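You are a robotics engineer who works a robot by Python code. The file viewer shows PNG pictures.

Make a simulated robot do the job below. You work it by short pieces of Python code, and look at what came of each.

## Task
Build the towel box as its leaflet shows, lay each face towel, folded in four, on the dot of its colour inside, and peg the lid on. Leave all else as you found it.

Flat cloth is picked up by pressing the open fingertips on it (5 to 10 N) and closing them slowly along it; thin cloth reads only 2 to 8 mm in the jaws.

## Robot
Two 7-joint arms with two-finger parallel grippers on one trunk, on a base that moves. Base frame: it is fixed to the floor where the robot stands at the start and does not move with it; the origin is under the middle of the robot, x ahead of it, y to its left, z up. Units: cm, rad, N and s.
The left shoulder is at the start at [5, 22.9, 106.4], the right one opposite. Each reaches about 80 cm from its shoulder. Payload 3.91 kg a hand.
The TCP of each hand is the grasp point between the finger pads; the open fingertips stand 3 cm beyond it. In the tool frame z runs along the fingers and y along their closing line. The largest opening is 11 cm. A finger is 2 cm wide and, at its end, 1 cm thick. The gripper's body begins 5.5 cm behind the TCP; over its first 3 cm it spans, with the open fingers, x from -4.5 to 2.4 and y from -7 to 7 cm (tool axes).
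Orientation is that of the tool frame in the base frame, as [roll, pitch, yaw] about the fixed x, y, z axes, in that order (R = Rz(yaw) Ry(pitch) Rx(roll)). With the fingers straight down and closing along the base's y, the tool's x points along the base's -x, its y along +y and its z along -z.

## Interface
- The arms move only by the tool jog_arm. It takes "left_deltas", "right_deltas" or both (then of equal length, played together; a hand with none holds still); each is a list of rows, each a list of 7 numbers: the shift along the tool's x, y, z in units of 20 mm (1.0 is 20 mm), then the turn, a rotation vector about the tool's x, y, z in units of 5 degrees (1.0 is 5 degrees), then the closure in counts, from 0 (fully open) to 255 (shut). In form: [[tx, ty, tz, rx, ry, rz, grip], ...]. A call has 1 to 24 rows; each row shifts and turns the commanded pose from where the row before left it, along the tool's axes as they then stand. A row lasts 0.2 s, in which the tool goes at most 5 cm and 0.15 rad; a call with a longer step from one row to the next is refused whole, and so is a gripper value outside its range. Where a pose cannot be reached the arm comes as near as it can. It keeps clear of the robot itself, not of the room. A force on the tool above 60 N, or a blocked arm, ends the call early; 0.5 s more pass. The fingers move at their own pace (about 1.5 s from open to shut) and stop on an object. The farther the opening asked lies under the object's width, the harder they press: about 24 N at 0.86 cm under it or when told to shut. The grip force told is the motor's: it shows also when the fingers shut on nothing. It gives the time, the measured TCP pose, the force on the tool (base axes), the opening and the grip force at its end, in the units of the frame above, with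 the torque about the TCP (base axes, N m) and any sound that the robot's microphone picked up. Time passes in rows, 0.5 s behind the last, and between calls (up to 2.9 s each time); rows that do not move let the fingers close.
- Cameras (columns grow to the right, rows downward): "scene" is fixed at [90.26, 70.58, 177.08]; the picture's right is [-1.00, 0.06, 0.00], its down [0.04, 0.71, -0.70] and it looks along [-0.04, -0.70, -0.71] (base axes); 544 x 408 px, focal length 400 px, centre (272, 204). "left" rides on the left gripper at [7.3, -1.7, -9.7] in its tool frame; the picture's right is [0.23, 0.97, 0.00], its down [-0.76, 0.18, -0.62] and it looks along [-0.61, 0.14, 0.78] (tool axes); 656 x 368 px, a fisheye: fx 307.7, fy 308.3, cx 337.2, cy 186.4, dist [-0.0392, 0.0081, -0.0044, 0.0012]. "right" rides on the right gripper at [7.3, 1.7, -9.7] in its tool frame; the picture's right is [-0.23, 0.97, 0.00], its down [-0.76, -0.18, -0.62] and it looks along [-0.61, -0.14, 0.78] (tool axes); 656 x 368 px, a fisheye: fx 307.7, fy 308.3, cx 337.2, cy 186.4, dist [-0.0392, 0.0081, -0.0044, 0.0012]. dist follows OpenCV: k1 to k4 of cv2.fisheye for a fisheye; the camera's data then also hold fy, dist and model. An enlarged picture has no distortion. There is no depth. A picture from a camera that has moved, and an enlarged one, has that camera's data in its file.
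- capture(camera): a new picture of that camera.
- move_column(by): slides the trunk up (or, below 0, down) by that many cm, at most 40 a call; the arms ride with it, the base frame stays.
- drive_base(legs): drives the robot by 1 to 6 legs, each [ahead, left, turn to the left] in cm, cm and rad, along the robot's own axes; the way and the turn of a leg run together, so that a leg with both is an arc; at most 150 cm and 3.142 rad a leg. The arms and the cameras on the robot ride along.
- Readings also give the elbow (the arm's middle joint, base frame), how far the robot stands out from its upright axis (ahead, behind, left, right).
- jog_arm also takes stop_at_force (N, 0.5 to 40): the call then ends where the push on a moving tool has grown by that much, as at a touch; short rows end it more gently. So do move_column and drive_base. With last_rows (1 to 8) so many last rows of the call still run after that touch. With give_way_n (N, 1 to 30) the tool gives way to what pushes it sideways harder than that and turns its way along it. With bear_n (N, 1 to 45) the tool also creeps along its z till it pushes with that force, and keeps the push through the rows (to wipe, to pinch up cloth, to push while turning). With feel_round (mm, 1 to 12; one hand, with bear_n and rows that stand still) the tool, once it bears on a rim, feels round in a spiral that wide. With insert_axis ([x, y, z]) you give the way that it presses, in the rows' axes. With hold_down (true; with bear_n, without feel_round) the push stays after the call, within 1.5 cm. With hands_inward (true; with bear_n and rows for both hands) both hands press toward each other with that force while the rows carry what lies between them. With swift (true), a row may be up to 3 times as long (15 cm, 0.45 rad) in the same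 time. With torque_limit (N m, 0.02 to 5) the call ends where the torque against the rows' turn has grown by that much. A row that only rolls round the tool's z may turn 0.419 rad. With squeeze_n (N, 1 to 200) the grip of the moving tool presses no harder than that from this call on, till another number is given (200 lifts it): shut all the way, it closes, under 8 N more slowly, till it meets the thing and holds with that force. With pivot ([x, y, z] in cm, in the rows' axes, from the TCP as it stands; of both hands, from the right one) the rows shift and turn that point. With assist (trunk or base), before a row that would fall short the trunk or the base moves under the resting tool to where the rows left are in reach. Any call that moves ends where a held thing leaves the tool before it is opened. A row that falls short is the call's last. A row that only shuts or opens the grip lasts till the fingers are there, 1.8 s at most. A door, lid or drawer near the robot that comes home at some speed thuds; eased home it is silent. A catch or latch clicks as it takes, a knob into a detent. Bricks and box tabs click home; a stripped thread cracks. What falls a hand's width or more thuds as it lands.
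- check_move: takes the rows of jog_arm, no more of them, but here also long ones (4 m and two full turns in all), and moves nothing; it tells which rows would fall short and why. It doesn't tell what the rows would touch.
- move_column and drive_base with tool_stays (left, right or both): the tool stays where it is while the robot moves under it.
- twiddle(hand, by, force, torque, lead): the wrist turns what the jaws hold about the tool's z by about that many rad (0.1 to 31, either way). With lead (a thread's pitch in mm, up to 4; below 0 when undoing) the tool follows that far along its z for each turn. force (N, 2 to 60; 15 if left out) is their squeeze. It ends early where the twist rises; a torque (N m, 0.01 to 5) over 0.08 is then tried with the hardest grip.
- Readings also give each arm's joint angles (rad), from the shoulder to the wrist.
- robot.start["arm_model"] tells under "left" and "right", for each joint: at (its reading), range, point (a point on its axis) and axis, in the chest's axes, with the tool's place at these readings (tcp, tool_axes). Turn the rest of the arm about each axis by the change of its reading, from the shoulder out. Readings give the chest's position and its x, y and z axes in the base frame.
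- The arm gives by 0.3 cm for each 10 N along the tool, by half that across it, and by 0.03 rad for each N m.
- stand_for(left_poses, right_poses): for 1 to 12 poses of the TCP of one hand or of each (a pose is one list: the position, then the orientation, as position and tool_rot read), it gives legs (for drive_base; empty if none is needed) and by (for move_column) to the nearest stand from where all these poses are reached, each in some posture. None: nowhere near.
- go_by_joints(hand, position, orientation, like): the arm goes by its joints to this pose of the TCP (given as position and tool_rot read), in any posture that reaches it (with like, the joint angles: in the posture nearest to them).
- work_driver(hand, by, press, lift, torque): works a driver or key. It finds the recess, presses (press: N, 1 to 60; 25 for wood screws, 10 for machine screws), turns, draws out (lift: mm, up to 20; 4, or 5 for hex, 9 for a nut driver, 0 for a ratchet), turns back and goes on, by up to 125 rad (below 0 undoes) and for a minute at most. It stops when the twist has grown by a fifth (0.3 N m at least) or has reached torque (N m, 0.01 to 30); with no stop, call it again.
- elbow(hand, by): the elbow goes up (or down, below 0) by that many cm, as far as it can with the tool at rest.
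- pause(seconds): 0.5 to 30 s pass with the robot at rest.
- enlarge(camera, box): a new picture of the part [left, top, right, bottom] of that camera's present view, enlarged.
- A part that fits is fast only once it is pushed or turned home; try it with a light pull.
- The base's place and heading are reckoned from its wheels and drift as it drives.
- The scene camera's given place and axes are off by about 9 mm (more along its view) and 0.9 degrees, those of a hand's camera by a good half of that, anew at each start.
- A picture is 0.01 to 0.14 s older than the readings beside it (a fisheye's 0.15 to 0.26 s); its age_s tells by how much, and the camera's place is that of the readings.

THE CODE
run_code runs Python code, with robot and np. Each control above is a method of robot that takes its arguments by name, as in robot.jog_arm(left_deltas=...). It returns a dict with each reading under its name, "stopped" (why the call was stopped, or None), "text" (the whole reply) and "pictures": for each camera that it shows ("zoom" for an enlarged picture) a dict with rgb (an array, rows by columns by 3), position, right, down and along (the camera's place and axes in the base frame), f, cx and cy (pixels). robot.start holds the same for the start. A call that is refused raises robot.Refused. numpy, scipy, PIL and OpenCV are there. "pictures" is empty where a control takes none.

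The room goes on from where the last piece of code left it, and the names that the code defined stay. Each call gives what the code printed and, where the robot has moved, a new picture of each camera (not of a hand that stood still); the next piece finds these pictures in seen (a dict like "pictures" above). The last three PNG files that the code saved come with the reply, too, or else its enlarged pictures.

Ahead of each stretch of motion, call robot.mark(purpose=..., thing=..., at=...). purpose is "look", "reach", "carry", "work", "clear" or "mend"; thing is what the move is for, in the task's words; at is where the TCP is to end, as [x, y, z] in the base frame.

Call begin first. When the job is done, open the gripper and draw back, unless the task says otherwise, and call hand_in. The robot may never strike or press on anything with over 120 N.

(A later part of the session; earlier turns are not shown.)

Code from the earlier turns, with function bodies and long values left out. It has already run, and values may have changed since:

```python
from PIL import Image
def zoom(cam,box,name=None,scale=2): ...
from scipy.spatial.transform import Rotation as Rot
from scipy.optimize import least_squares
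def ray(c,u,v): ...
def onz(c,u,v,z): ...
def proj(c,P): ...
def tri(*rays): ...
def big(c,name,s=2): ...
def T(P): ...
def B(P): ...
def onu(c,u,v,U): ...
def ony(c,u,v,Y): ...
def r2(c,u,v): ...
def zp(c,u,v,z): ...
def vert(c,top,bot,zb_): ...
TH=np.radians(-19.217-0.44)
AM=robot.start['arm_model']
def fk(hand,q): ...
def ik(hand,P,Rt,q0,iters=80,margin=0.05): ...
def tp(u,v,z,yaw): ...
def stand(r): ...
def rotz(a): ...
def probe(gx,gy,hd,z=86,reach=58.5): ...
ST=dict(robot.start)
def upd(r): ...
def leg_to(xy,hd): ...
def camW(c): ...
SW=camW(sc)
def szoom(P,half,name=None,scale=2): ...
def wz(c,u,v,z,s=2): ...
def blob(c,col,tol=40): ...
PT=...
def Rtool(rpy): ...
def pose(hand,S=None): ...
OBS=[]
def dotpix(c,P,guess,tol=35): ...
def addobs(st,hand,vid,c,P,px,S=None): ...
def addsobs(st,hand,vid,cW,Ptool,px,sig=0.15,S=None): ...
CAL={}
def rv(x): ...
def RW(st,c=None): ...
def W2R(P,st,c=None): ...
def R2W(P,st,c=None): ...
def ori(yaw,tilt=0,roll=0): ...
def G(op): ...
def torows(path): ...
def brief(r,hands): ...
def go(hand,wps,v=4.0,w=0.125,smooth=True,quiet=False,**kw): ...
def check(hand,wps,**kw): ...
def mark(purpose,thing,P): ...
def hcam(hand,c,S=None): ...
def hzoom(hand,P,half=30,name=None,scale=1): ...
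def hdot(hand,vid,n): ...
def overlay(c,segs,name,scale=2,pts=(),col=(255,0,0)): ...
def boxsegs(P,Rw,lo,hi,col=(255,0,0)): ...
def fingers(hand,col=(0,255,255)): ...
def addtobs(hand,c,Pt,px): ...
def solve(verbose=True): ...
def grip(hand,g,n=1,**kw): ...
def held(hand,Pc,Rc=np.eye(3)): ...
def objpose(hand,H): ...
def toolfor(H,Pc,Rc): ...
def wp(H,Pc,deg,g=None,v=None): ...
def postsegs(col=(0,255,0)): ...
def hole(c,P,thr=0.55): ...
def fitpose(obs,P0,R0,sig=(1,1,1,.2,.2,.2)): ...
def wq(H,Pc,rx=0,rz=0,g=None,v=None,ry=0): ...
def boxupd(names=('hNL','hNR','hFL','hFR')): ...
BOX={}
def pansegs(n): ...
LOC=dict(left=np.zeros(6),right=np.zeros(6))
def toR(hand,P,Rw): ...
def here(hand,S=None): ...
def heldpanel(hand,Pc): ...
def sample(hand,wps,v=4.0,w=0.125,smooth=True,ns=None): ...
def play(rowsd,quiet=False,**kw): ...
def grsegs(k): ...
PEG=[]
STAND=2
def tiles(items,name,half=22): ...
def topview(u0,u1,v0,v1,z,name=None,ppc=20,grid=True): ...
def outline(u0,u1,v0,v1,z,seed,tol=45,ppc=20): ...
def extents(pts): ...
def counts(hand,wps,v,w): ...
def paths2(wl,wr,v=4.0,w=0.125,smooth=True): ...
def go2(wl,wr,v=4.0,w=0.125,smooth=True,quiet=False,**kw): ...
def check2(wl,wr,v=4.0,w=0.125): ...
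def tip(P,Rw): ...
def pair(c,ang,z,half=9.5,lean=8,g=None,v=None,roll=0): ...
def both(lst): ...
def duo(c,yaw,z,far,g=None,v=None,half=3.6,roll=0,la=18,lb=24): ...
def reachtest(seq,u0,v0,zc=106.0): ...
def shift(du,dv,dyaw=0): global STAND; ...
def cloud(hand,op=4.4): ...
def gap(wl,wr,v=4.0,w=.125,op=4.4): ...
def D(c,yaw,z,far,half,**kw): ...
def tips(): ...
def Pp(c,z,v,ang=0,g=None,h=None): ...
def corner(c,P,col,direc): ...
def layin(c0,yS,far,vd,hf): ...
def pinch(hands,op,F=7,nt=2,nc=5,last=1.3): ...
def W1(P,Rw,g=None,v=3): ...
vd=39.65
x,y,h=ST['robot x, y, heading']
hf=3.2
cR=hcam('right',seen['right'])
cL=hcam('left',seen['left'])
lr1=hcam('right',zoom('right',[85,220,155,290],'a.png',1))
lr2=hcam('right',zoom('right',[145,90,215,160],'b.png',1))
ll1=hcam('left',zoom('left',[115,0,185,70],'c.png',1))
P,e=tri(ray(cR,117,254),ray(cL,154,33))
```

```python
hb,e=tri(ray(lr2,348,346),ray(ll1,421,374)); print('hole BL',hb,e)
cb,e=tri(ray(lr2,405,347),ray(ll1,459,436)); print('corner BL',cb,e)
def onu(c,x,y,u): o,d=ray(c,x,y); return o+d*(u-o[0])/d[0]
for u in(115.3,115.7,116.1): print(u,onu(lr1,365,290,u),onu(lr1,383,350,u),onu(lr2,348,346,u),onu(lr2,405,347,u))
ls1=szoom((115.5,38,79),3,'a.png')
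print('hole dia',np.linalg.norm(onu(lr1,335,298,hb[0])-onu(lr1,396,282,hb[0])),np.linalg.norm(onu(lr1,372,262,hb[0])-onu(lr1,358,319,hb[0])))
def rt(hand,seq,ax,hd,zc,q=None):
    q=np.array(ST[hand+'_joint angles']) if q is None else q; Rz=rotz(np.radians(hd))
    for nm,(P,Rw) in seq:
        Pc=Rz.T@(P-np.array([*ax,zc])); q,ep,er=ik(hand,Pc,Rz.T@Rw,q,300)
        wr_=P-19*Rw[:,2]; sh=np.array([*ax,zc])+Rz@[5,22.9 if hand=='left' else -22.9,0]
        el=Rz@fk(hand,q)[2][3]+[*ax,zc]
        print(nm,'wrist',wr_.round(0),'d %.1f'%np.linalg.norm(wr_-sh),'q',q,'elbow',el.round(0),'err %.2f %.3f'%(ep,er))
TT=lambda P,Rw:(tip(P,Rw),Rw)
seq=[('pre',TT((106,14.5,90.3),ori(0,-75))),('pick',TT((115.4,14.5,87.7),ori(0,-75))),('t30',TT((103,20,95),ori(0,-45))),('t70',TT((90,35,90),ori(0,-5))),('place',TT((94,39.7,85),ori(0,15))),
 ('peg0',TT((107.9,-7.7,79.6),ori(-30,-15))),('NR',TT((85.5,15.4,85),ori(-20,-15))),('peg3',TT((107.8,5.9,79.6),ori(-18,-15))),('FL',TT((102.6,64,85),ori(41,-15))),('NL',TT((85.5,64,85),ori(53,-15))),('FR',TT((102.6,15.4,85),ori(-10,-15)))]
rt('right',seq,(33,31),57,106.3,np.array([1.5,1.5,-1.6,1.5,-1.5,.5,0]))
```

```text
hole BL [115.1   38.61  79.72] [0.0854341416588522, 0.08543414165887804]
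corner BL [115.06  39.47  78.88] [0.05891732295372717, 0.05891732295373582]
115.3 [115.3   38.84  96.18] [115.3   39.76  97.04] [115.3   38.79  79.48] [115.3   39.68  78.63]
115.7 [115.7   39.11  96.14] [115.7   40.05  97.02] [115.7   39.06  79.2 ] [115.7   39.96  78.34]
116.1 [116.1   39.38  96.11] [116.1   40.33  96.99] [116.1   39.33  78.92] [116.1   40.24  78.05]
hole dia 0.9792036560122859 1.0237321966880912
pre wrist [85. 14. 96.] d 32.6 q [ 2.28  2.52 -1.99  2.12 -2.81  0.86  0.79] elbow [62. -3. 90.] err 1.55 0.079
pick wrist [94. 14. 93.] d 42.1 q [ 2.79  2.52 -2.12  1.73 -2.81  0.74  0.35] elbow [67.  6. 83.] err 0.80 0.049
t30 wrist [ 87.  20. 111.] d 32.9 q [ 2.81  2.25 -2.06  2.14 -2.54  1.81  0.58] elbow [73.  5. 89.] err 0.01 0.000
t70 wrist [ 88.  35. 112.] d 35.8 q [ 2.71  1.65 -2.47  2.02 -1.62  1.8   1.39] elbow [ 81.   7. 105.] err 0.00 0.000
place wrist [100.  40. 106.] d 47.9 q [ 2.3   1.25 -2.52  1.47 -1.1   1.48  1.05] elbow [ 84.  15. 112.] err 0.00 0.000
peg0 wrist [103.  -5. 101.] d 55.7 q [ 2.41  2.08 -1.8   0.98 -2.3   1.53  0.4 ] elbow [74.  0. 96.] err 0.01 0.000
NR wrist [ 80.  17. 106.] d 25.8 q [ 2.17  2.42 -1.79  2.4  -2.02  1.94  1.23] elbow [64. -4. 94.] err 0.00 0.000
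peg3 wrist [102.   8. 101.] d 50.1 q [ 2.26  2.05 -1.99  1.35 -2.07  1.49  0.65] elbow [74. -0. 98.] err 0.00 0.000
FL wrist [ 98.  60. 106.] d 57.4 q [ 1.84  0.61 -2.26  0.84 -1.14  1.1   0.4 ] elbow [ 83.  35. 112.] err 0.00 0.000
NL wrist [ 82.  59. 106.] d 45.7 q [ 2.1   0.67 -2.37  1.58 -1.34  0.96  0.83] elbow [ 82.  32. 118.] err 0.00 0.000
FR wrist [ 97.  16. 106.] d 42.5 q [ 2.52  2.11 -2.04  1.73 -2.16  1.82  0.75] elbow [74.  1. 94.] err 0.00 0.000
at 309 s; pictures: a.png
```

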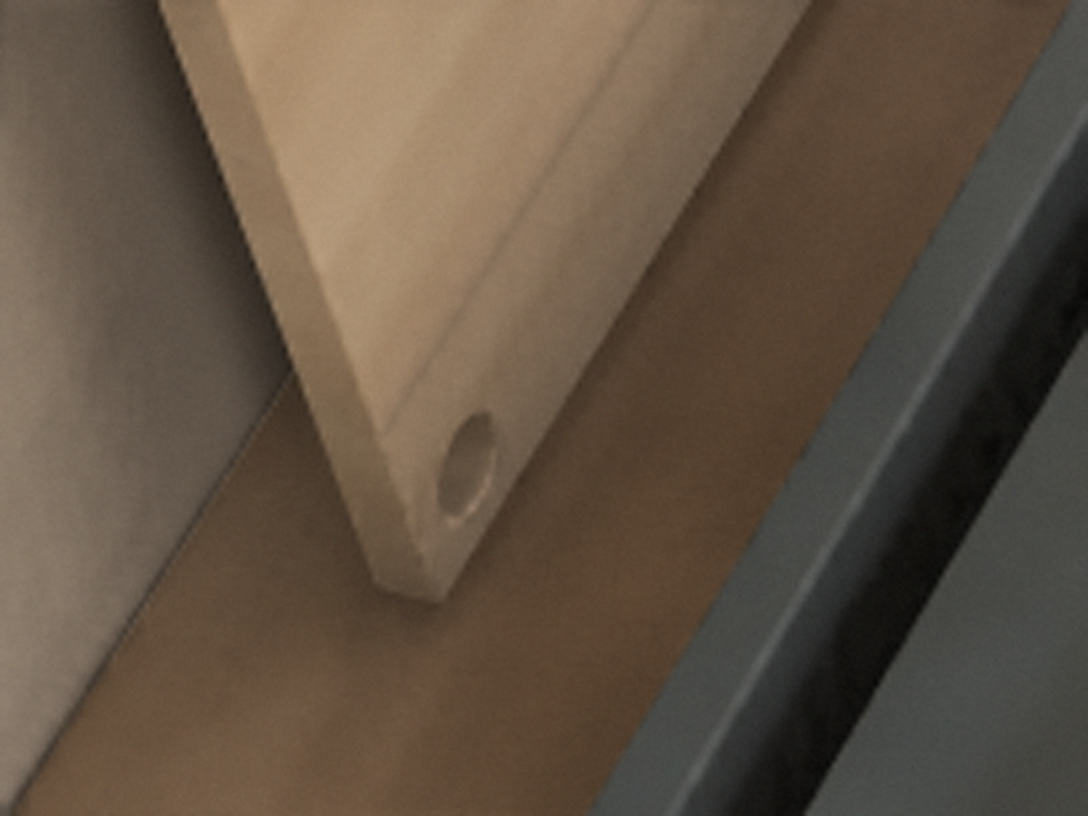

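```python
rng=np.random.default_rng(0)
def scan(hand,P,Rw,ax,hd,zc,n=25):
    Rz=rotz(np.radians(hd)); rg=np.array(AM[hand]['range']); out=[]
    for k in range(n):
        q0=np.array([rng.uniform(.5,2.9),rng.uniform(0,2.4),rng.uniform(-2.5,-.5),rng.uniform(.5,2.3),rng.uniform(-2.7,-.3),rng.uniform(.3,1.9),rng.uniform(-1.5,2)])
        q,ep,er=ik(hand,Rz.T@(P-np.array([*ax,zc])),Rz.T@Rw,q0,60)
        if ep<.05 and er<.003 and q[5]>0 and q[2]<0:
            el=Rz@fk(hand,q)[2][3]+[*ax,zc]; out.append((el[2],np.minimum(q-rg[:,0],rg[:,1]-q).min(),q))
    if not out: return 'none'
    hi=[o for o in out if o[0]>93] or out
    b=max(hi,key=lambda o:o[1]); return 'n%d elbow z %.0f..%.0f best margin %.2f at z %.0f q %s'%(len(out),min(o[0] for o in out),max(o[0] for o in out),b[1],b[0],b[2].round(2))
seq=[('pick',TT((115.4,14.7,87.7),ori(0,-75))),('hover',TT((90,28,88),ori(0,15))),('place',TT((94,39.7,85),ori(0,15))),
 ('peg0',TT((107.9,-7.7,79.6),ori(-30,-15))),('peg3',TT((107.8,5.9,79.6),ori(-18,0))),('NR',TT((85.5,15.4,85),ori(0,0))),('NRup',TT((85.5,15.4,89),ori(0,0))),('FL',TT((102.6,64,85),ori(41,-15))),('FR',TT((102.6,15.4,85),ori(-10,-10)))]
for hd,ax in((57,(33,31)),(45,(33.3,35))):
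    print(hd,ax)
    for nm,(P,Rw) in seq: print(' ',nm,scan('right',P,Rw,ax,hd,106.3))
print('now'); 
for nm,(P,Rw) in seq[:2]: print(' ',nm,scan('right',P,Rw,(38.7,23.3),.6,106.3))
```

```text
57 (33, 31)
  pick none
  hover n24 elbow z 102..123 best margin 0.58 at z 117 q [ 0.35  1.97 -0.61  1.79 -1.02  1.43  0.93]
  place n23 elbow z 99..112 best margin 0.41 at z 109 q [ 2.04  1.32 -2.15  1.47 -1.21  1.57  1.09]
  peg0 n22 elbow z 92..116 best margin 0.62 at z 115 q [ 0.46  1.94 -1.56  0.98 -0.65  0.78  0.32]
  peg3 n21 elbow z 99..116 best margin 0.76 at z 111 q [ 0.6   1.8  -1.19  0.98 -1.06  1.22  0.44]
  NR n25 elbow z 96..128 best margin 0.27 at z 105 q [ 1.63  2.3  -1.57  2.19 -1.58  1.64  0.89]
  NRup n24 elbow z 100..126 best margin 0.27 at z 109 q [ 1.47  2.3  -1.36  2.18 -1.44  1.64  0.89]
  FL n23 elbow z 100..112 best margin 0.74 at z 108 q [ 1.65  0.69 -1.75  0.84 -1.55  1.27  0.44]
  FR n24 elbow z 93..125 best margin 0.61 at z 108 q [ 1.39  1.96 -1.45  1.65 -1.64  1.4   0.88]
45 (33.3, 35)
  pick none
  hover n23 elbow z 102..125 best margin 0.27 at z 108 q [ 2.26  1.47 -2.22  1.71 -1.28  1.73  1.02]
  place n20 elbow z 101..115 best margin 0.46 at z 111 q [ 1.89  1.06 -2.05  1.37 -1.15  1.55  1.02]
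  peg0 n24 elbow z 98..111 best margin 0.82 at z 108 q [ 0.98  1.69 -1.38  0.86 -1.38  1.09  0.48]
  peg3 n22 elbow z 101..114 best margin 0.60 at z 106 q [ 1.69  1.48 -1.92  0.83 -1.41  1.41  0.44]
  NR n24 elbow z 96..128 best margin 0.39 at z 107 q [ 1.5   2.03 -1.5   2.12 -1.54  1.56  0.88]
  NRup n23 elbow z 100..124 best margin 0.40 at z 110 q [ 1.29  2.05 -1.23  2.11 -1.42  1.58  0.87]
  FL n24 elbow z 100..112 best margin 0.62 at z 105 q [ 1.51  0.4  -1.38  0.65 -1.82  1.38  0.31]
  FR n25 elbow z 100..125 best margin 0.75 at z 112 q [ 0.44  1.79 -0.65  1.56 -1.5   1.26  0.84]
now
  pick n21 elbow z 111..111 best margin 0.06 at z 111 q [ 1.77  0.07 -2.5   1.12 -2.8   0.74  2.28]
  hover n21 elbow z 104..115 best margin 0.25 at z 111 q [ 1.74 -0.15 -1.87  0.7  -1.02  1.67  0.82]
at 309 s; pictures: none, as the robot has not moved
```

```python
HC=np.array([115.4,14.7,87.65])
def lidpath(t,HC=HC):
    R0=ori(0,-90+t); zt=R0[:,2]
    w=[(tip((93,22,92),ori(-45,-25)),ori(-45,-25),G(9)),(tip(HC-9*zt,R0),R0,G(9)),(tip(HC,R0),R0,None)]
    for dP,th in(((0,0,2.6),0),((-3,0,7.3),12),((-12,3,7),30),((-20,7,4.5),50),((-26,10,1.8),70),((-27,12,0),90)):
        Rw=ori(0,-90+t+th); w.append((tip(HC+np.array(dP),Rw),Rw,None))
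    return w
for t in(15,20,25,30):
    print('t',t); r=check('right',lidpath(t))
    print('  ',scan('right',*TT(HC,ori(0,-90+t)),(38.7,23.3),.6,106.3,12))
    print('  place',scan('right',*TT((94,39.7,85),ori(0,t)),(33,31),57,106.3,12))
```

```text
t 15
39 rows; every row is in reach
   n10 elbow z 111..111 best margin 0.06 at z 111 q [ 1.77  0.07 -2.5   1.12 -2.8   0.74  2.28]
  place n11 elbow z 101..112 best margin 0.43 at z 109 q [ 2.02  1.33 -2.13  1.47 -1.22  1.58  1.09]
t 20
38 rows; every row is in reach
   n12 elbow z 106..107 best margin 0.09 at z 107 q [ 1.63  0.21 -2.11  1.11 -2.77  0.76  1.84]
  place n12 elbow z 101..112 best margin 0.37 at z 109 q [ 1.9   1.3  -2.02  1.38 -1.16  1.64  1.04]
t 25
38 rows; every row is in reach
   n8 elbow z 102..111 best margin 0.28 at z 108 q [ 1.67  0.21 -2.11  1.09 -2.59  0.72  1.7 ]
  place n10 elbow z 101..113 best margin 0.36 at z 110 q [ 1.97  1.25 -2.17  1.28 -1.03  1.65  0.96]
t 30
37 rows; every row is in reach
   n12 elbow z 97..113 best margin 0.45 at z 108 q [ 1.66  0.21 -2.04  1.05 -2.41  0.72  1.5 ]
  place n11 elbow z 102..109 best margin 0.30 at z 109 q [ 1.9   1.21 -2.13  1.18 -0.95  1.71  0.9 ]
at 309 s; pictures: scene
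```

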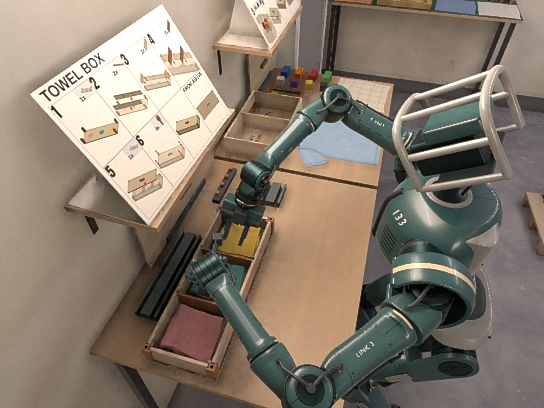

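```python
t=22; R0=ori(0,-90+t); zt=R0[:,2]
wr=[(tip((94,23,91.5),ori(-45,-25)),ori(-45,-25),G(7),3.5),(tip(HC-8*zt,R0),R0,G(9.5),3.5)]
wl=[(tip((80,47,92),ori(-85,-18)),ori(-85,-18),None,3.5),(tip((68,48,93),ori(-80,-12)),ori(-80,-12),None,3.5)]
check2(wl,wr,w=.13); print(gap(wl,wr,w=.13,op=9))
ps=paths2(wl,wr,w=.13); cl_=cloud('right',9)
for p,Rt,g in ps['right'][::2]:
    pts=np.array([R2W(x,STAND) for x in (p+cl_[::7]@Rt.T)]); m=pts[:,0]>96.5
    print(R2W(p,STAND).round(0),'low %.1f'%pts[:,2].min(),'top under shelf %.1f'%(pts[m,2].max() if m.any() else 0),'umax %.1f'%pts[:,0].max())
```

```text
19 rows; every row is in reach
[10.3 10.4 10.5 10.5 10.4 10.1  9.9  9.5  9.1  8.8  9.   9.9 11.2 13.  15.1 17.5 20.2 23.2 25.6 26.5]
[91. 31. 92.] low 88.2 top under shelf 97.1 umax 97.4
[92. 30. 92.] low 88.3 top under shelf 97.5 umax 97.7
[92. 28. 93.] low 88.8 top under shelf 100.3 umax 98.1
[93. 27. 93.] low 89.6 top under shelf 100.8 umax 98.3
[93. 25. 94.] low 90.7 top under shelf 100.9 umax 98.5
[95. 23. 94.] low 91.0 top under shelf 101.1 umax 99.7
[97. 21. 93.] low 90.5 top under shelf 108.5 umax 102.0
[100.  19.  93.] low 90.1 top under shelf 107.8 umax 104.1
[103.  17.  92.] low 89.9 top under shelf 106.8 umax 106.1
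[105.  15.  92.] low 89.8 top under shelf 105.6 umax 107.6
at 309 s; pictures: scene
```

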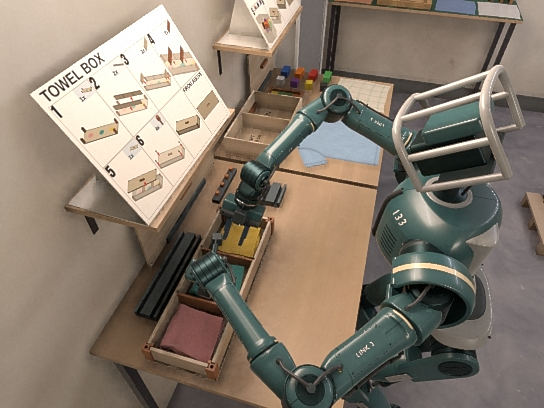

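```python
c=camW(zoom('scene',[55,170,175,260],'a.png',2))
c2=camW(zoom('scene',[200,20,300,95],'b.png',2))
print([ (lambda o,d:(o+d*(119.3-o[0])/d[0]).round(1))(*ray(SW,*p)) for p in[(88,220),(96,232)]])
```

```text
[array([119.3,  49.4, 108.9]), array([119.3,  48.9, 104. ])]
at 309 s; pictures: a.png, b.png
```

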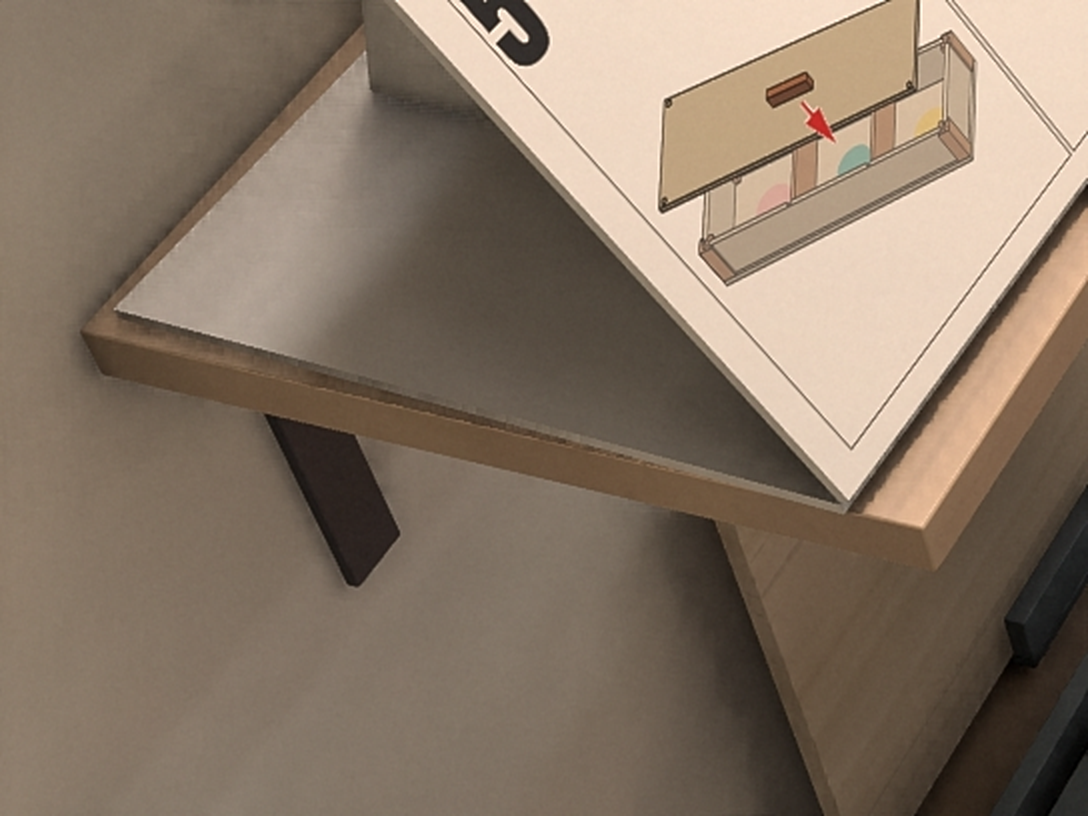

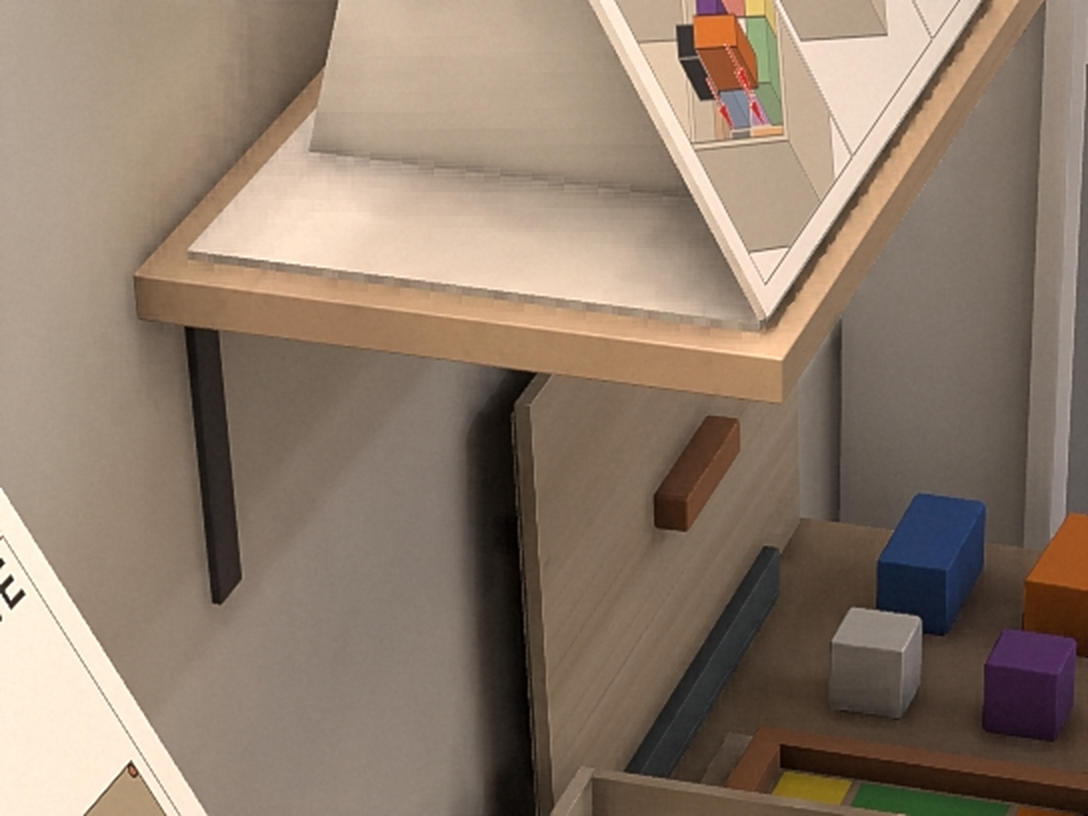

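```python
mark('reach','lid',tip(HC-8*zt,R0))
r=go2(wl,wr,w=.13)
print(tips())
c=szoom((108,14,88),16)
overlay(c,fingers('right'),'s1.png')
```

```text
left W [67.94 48.69 95.92] x [ 0.17 -0.96  0.2 ] z [ 0.04 -0.2  -0.98] F [-0.18  0.79  0.3 ] M [-0.08 -0.02  0.01] open 3.6 gf 0.0 
   q [ 1.67  1.36 -1.3   2.39 -1.21  1.61 -0.33] elbow [ 51.21  76.6  107.03] chest z 106.29
right W [105.26  14.73  91.76] x [0.38 0.01 0.93] z [ 0.93  0.   -0.38] F [ 2.62 -1.07 -0.7 ] M [0.04 0.08 0.15] open 9.54 gf 0.1 
   q [ 1.9   0.3  -2.27  1.55 -2.68  0.93  1.99] elbow [ 73.05  -6.52 114.15] chest z 106.29
t 313.1 stopped: None ["left joints allow a turn about the tool's z of: [2.618, -3.316]", "right joints allow a turn about the tool's z of: [1.396, -5.236]"]
[array([68.05, 48.08, 92.98]), array([108.04,  14.73,  90.63])]
at 313 s; pictures: scene, right, left, s1.png
```

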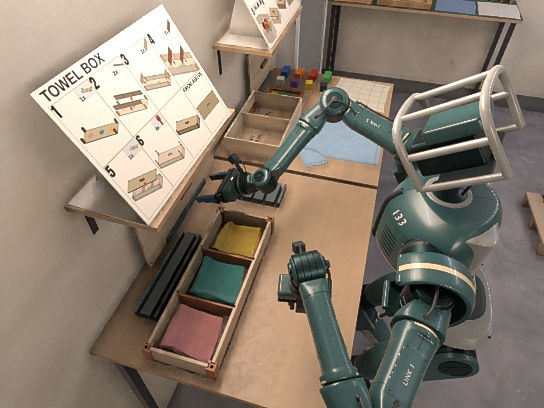

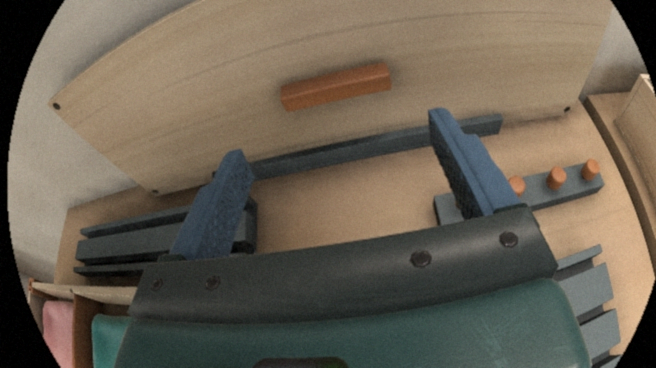

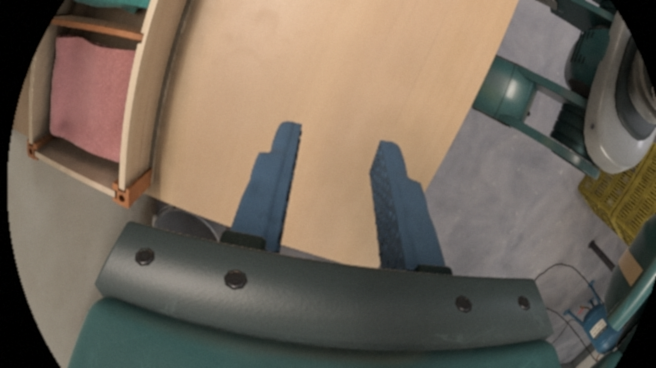

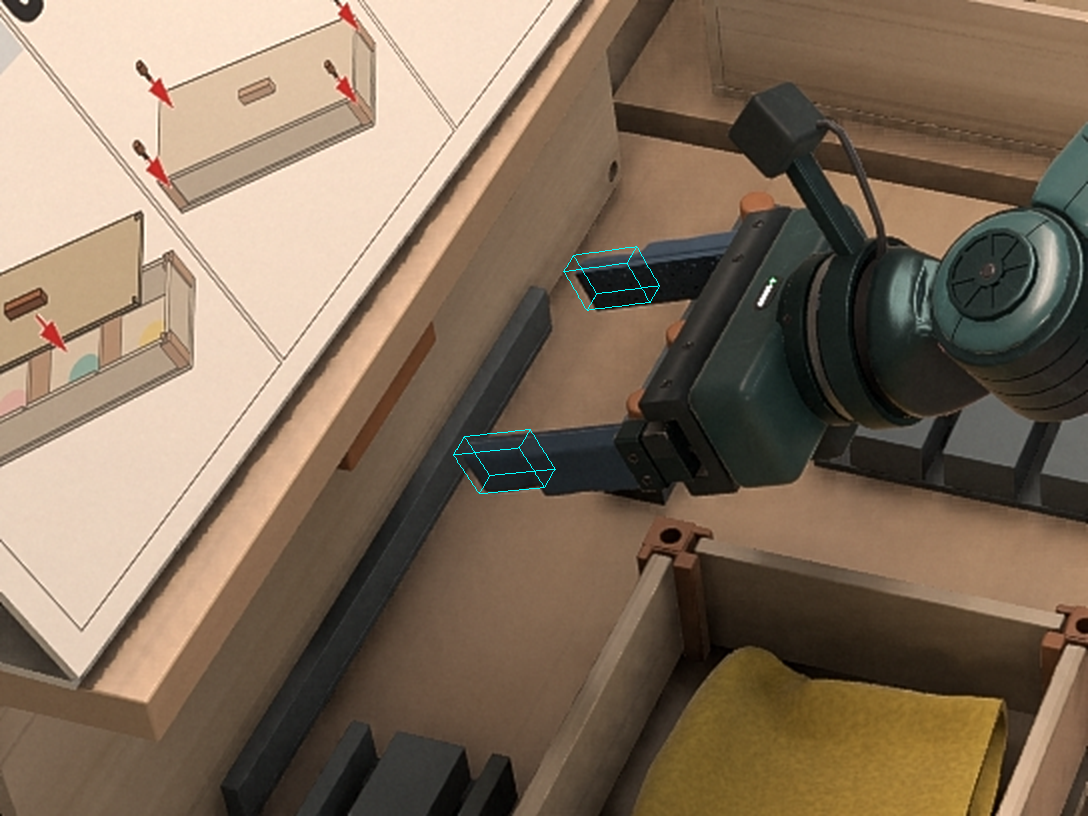

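```python
zs={}
for nm,(x,y) in dict(TL=(57,105),BL=(155,191),BR=(567,109)).items():
    zs[nm]=hcam('right',zoom('right',[x-18,y-18,x+18,y+18]))
Image.fromarray(np.hstack([np.array(Image.fromarray(z['rgb']).resize((400,400),Image.LANCZOS)) for z in zs.values()])).save('a.png')
zh=hcam('right',zoom('right',[268,25,404,150],'b.png',1))
ch=szoom((114.5,14.7,87.6),6,'c.png')
```

```text
at 313 s; pictures: a.png, b.png, c.png
```

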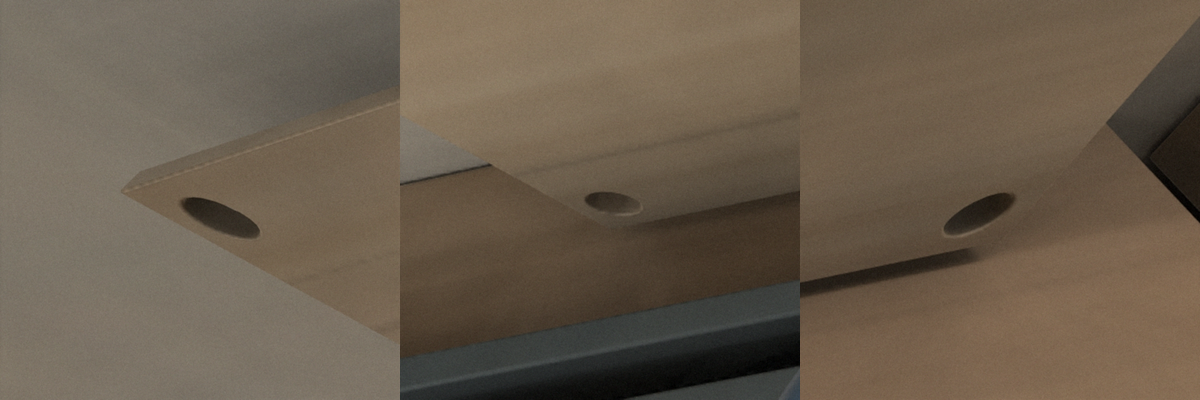

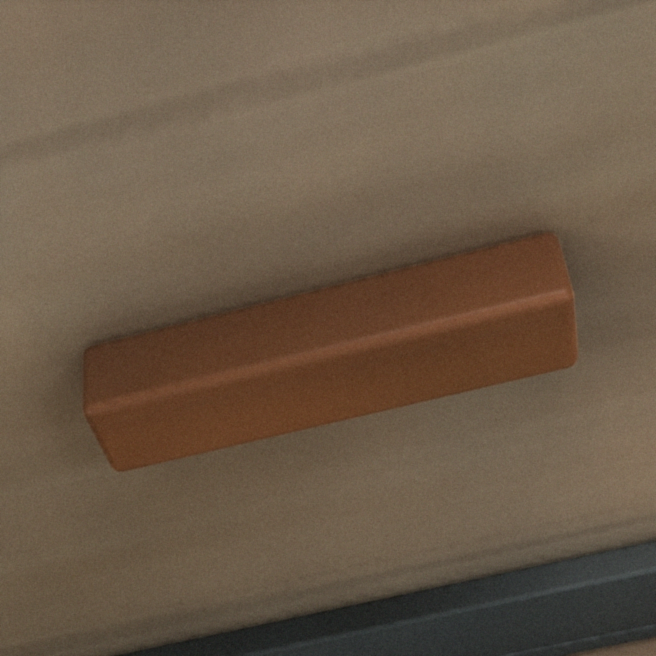

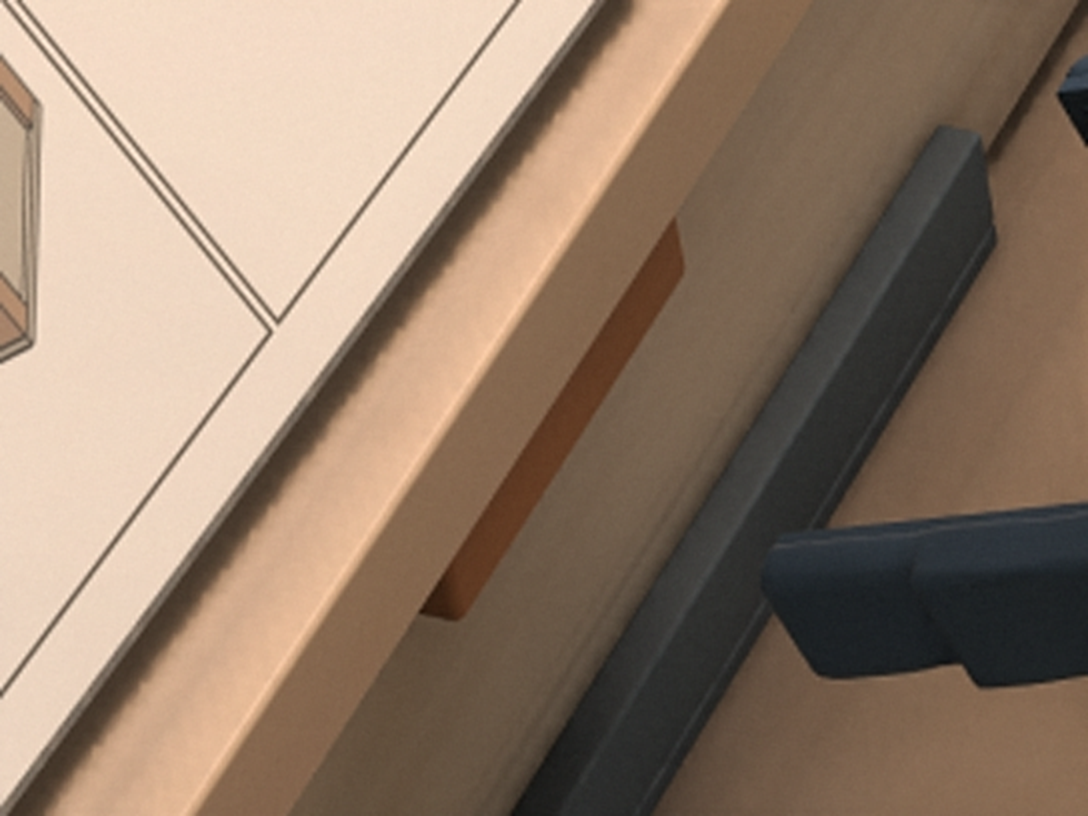

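```python
k=656/400; hx,hy=8.52,24.335
RL0=rv([0,-np.pi/2,0])
ob=[(zs['TL'],(hx,hy,0),(220*k,217.5*k)),(zs['BL'],(-hx,hy,0),(212*k,203*k)),(zs['BR'],(-hx,-hy,0),(179*k,214.5*k))]
Pl,Rl=fitpose(ob,np.array([115.7,14.7,87.7]),RL0,sig=(1,1,1,.03,.03,.03))
print(Pl,np.degrees(Rot.from_matrix(Rl@RL0.T).as_rotvec()))
hp=dict(tbl=((1,1,0),(84,348)),tbr=((1,-1,0),(556,231)),tfl=((1,1,1),(85,411)),tfr=((1,-1,1),(574,291)),bfl=((-1,1,1),(116,472)),bfr=((-1,-1,1),(578,364)))
def res(x):
    out=[]
    for s,px in hp.values():
        q=Pl+Rl@(np.array(s)*x[:3]+[x[3],x[4],0]); out+=list(proj(zh,q)-px)
    return out
s=least_squares(res,[.7,3.5,1.4,0,0]); print(s.x,np.abs(s.fun).max())
HS=s.x
segs=boxsegs(Pl,Rl,(-HS[0]+HS[3],-HS[1]+HS[4],0),(HS[0]+HS[3],HS[1]+HS[4],HS[2]))+boxsegs(Pl,Rl,(-9.4,-25.2,-.6),(9.4,25.2,0))
overlay(ch,segs+fingers('right'),'c.png')
cR=hcam('right',seen['right']); overlay(cR,segs+fingers('right')+postsegs(),'a.png',pts=PEG)
```

```text
fit res 0.0
[116.44  15.04  87.81] [-0.39 -0.12  0.66]
[ 0.73  3.96  1.45 -0.13 -0.12] 1.009483140700297
at 313 s; pictures: c.png, a.png
```

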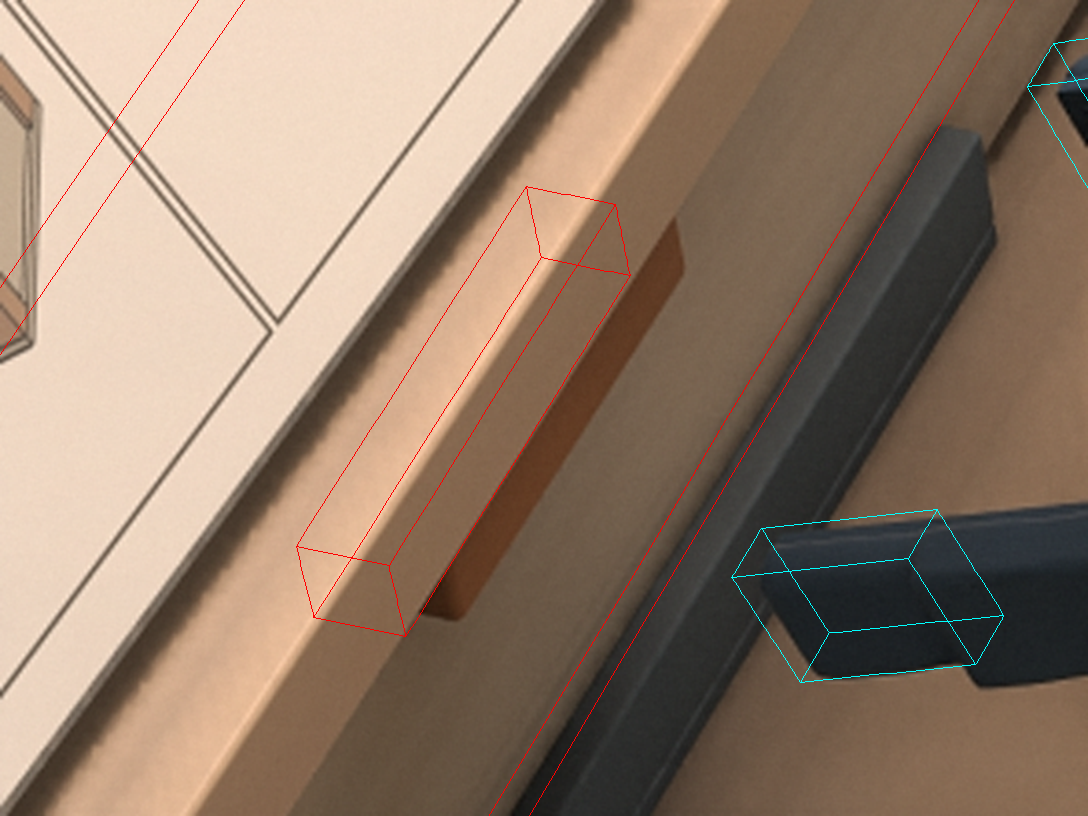

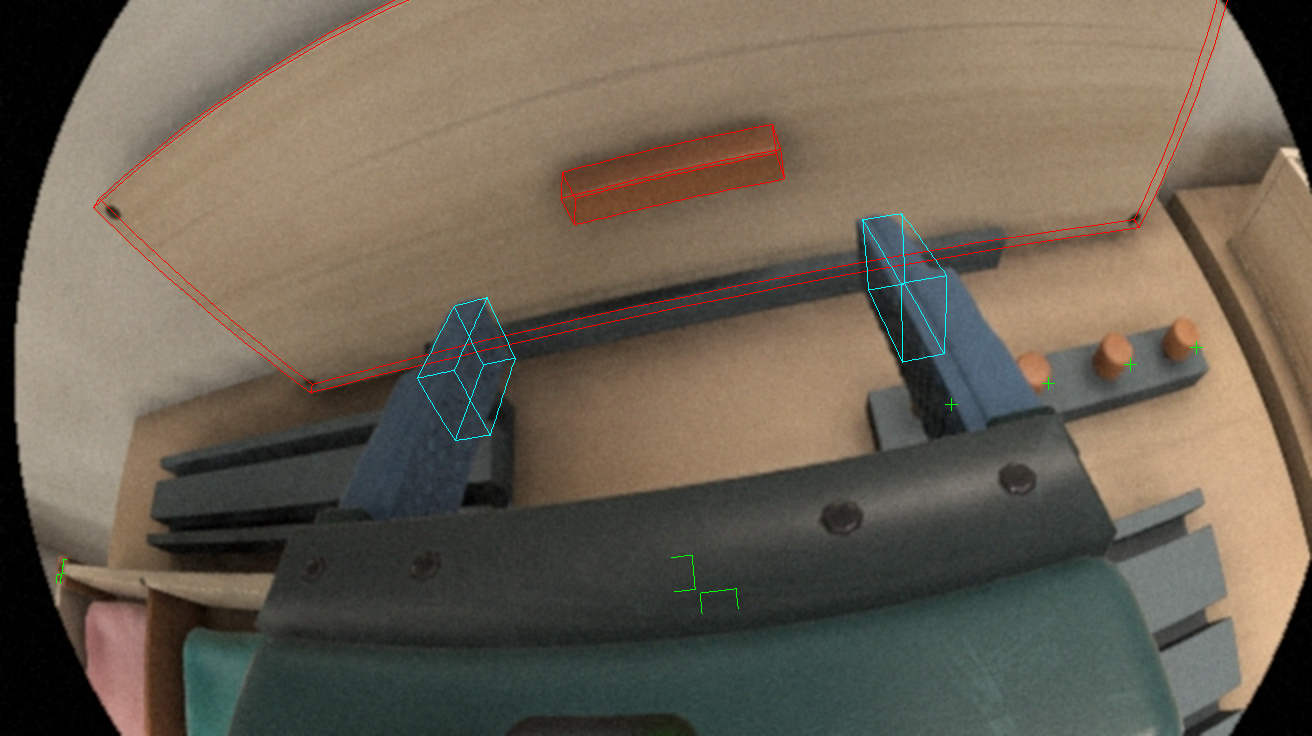

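```python
sBR=szoom((115.5,-9.6,79.3),2.5,'a.png'); sBL=szoom((115.5,39,79.3),2.5,'b.png')
im=topview(83,105,12,67,79.3,'t.png',16)
cL=hcam('left',seen['left'])
print('crate',[onz(cL,u,v,z).round(0) for u,v in[(578,187),(625,243),(650,150)] for z in (0,25)])
print('tool',[onz(cL,u,v,0).round(0) for u,v in[(590,243),(612,268),(535,278),(590,330),(185,215)]])
```

```text
crate [array([-75.,  45.,   0.]), array([-41.,  44.,  25.]), array([-182.,   55.,    0.]), array([-123.,   52.,   25.]), array([-137.,  -10.,    0.]), array([-89.,   3.,  25.])]
tool [array([-125.,   69.,    0.]), array([-191.,   78.,    0.]), array([-93., 105.,   0.]), array([-269.,  150.,    0.]), array([103., 130.,   0.])]
at 313 s; pictures: a.png, b.png, t.png
```

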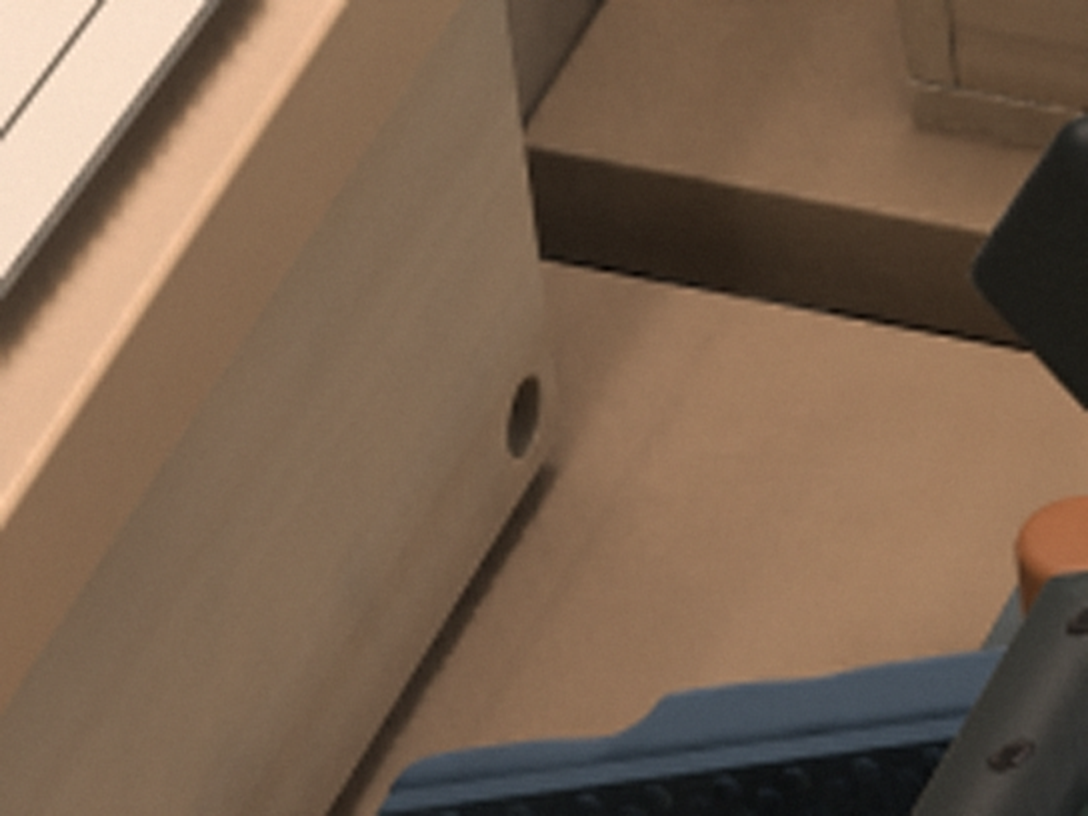

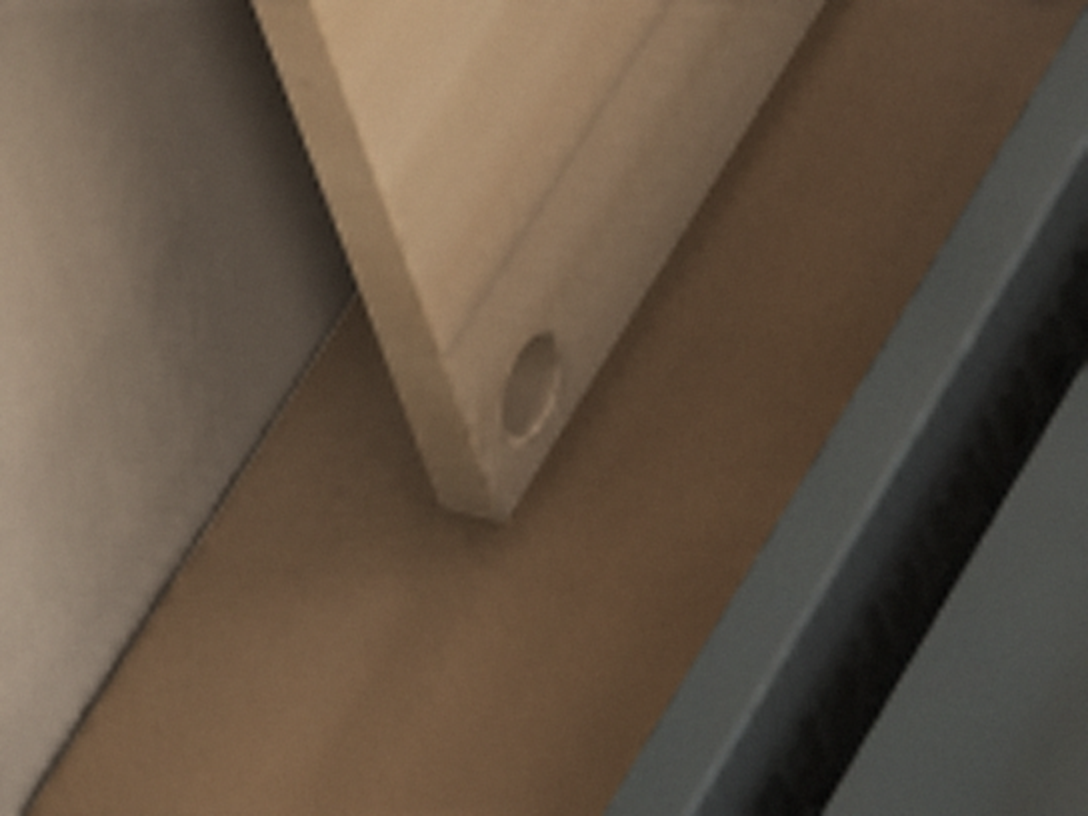

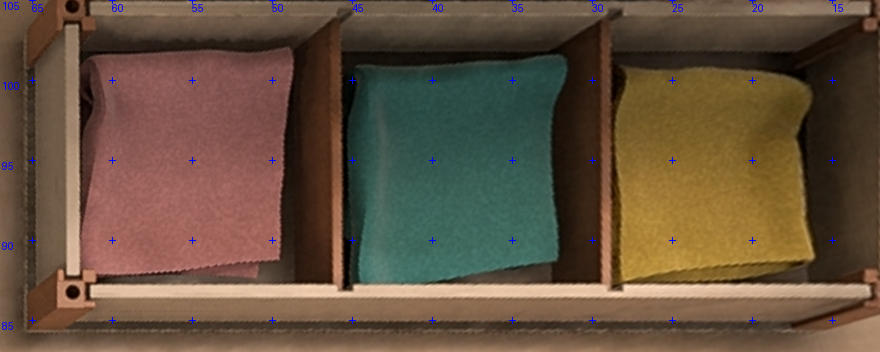

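```python
for z in(78.9,79.1,79.3): print(z,wz(sBL,530,388,z),wz(sBR,523,416,z),'handle',wz(ch,461,620,z+7.8),wz(ch,685,270,z+7.8))
print('tri BL',tri(r2(sBL,530,388),ray(lr2,348,346),ray(ll1,421,374)))
print('hand fit',Pl+Rl@[-hx,hy,0],Pl+Rl@[-hx,-hy,0])
print('rays',tri(r2(sBL,530,388),ray(zs['BL'],212*k,203*k)),tri(r2(sBR,523,416),ray(zs['BR'],179*k,214.5*k)))
print('handle',tri(r2(ch,461,620),ray(zh,116,472)),tri(r2(ch,685,270),ray(zh,578,364)))
print(CAL['hand'],CAL['cam'],CAL['s'],LOC)
```

```text
78.9 [116.    38.66  78.9 ] [115.98 -10.05  78.9 ] handle [114.46  18.13  86.7 ] [114.45  10.33  86.7 ]
79.1 [115.89  38.78  79.1 ] [115.87  -9.83  79.1 ] handle [114.34  18.3   86.9 ] [114.33  10.52  86.9 ]
79.3 [115.77  38.9   79.3 ] [115.76  -9.61  79.3 ] handle [114.22  18.48  87.1 ] [114.22  10.72  87.1 ]
tri BL (array([115.6 ,  38.79,  79.36]), [0.20626175619896622, 0.1762926391394223, 0.2897098063847934])
hand fit [116.18  39.31  79.12] [116.74  -9.35  79.45]
rays (array([115.83,  38.93,  79.42]), [0.10650713308043343, 0.1065071330804261]) (array([113.65,  -5.48,  83.27]), [0.13926379436078787, 0.13926379436078576])
handle (array([114.18,  18.66,  87.46]), [0.15367553344663604, 0.15367553344665727]) (array([114.04,  11.11,  87.7 ]), [0.17348569859112706, 0.17348569859112745])
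{'left': array([ 0.13,  0.11, -0.02, -0.  , -0.  , -0.  ]), 'right': array([-0.13, -0.12,  0.01, -0.  ,  0.  , -0.  ])} {'left': array([0.22, 0.11, 0.1 , 0.01, 0.  , 0.01]), 'right': array([ 0.24,  0.09, -0.28,  0.  ,  0.  ,  0.  ])} -0.00017877145888181895 {'left': array([0., 0., 0., 0., 0., 0.]), 'right': array([0., 0., 0., 0., 0., 0.])}
at 313 s; pictures: none, as the robot has not moved
```

```python
Rg=Rl@RL0.T@ori(0,-68); Tg=Pl+Rl@[HS[3]-0.2,HS[4],0.5]; print(Tg)
mark('reach','lid',tip(Tg,Rg))
r=go('right',[(tip(Tg-1.8*Rg[:,2],Rg),Rg,G(9.9),2.2)])
zh2=hcam('right',hzoom('right',Pl+Rl@[0,0,.7],135))
segs=boxsegs(Pl,Rl,(-HS[0]+HS[3],-HS[1]+HS[4],0),(HS[0]+HS[3],HS[1]+HS[4],HS[2]))
overlay(zh2,segs+fingers('right'),'a.png',2)
ch=szoom((113,14.7,87.6),7); overlay(ch,segs+fingers('right'),'c.png')
```

```text
[115.94  14.91  87.47]
right W [111.46  14.82  89.23] x [0.38 0.02 0.93] z [ 0.93  0.01 -0.38] F [ 2.72 -1.04 -0.4 ] M [0.03 0.1  0.16] open 9.83 gf 0.0 
   q [ 1.74  0.21 -2.23  1.2  -2.67  0.75  1.88] elbow [ 74.49  -3.78 109.73] chest z 106.25
t 314.7 stopped: None ["right joints allow a turn about the tool's z of: [1.571, -5.061]"]
at 315 s; pictures: scene, right, a.png, c.png
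```

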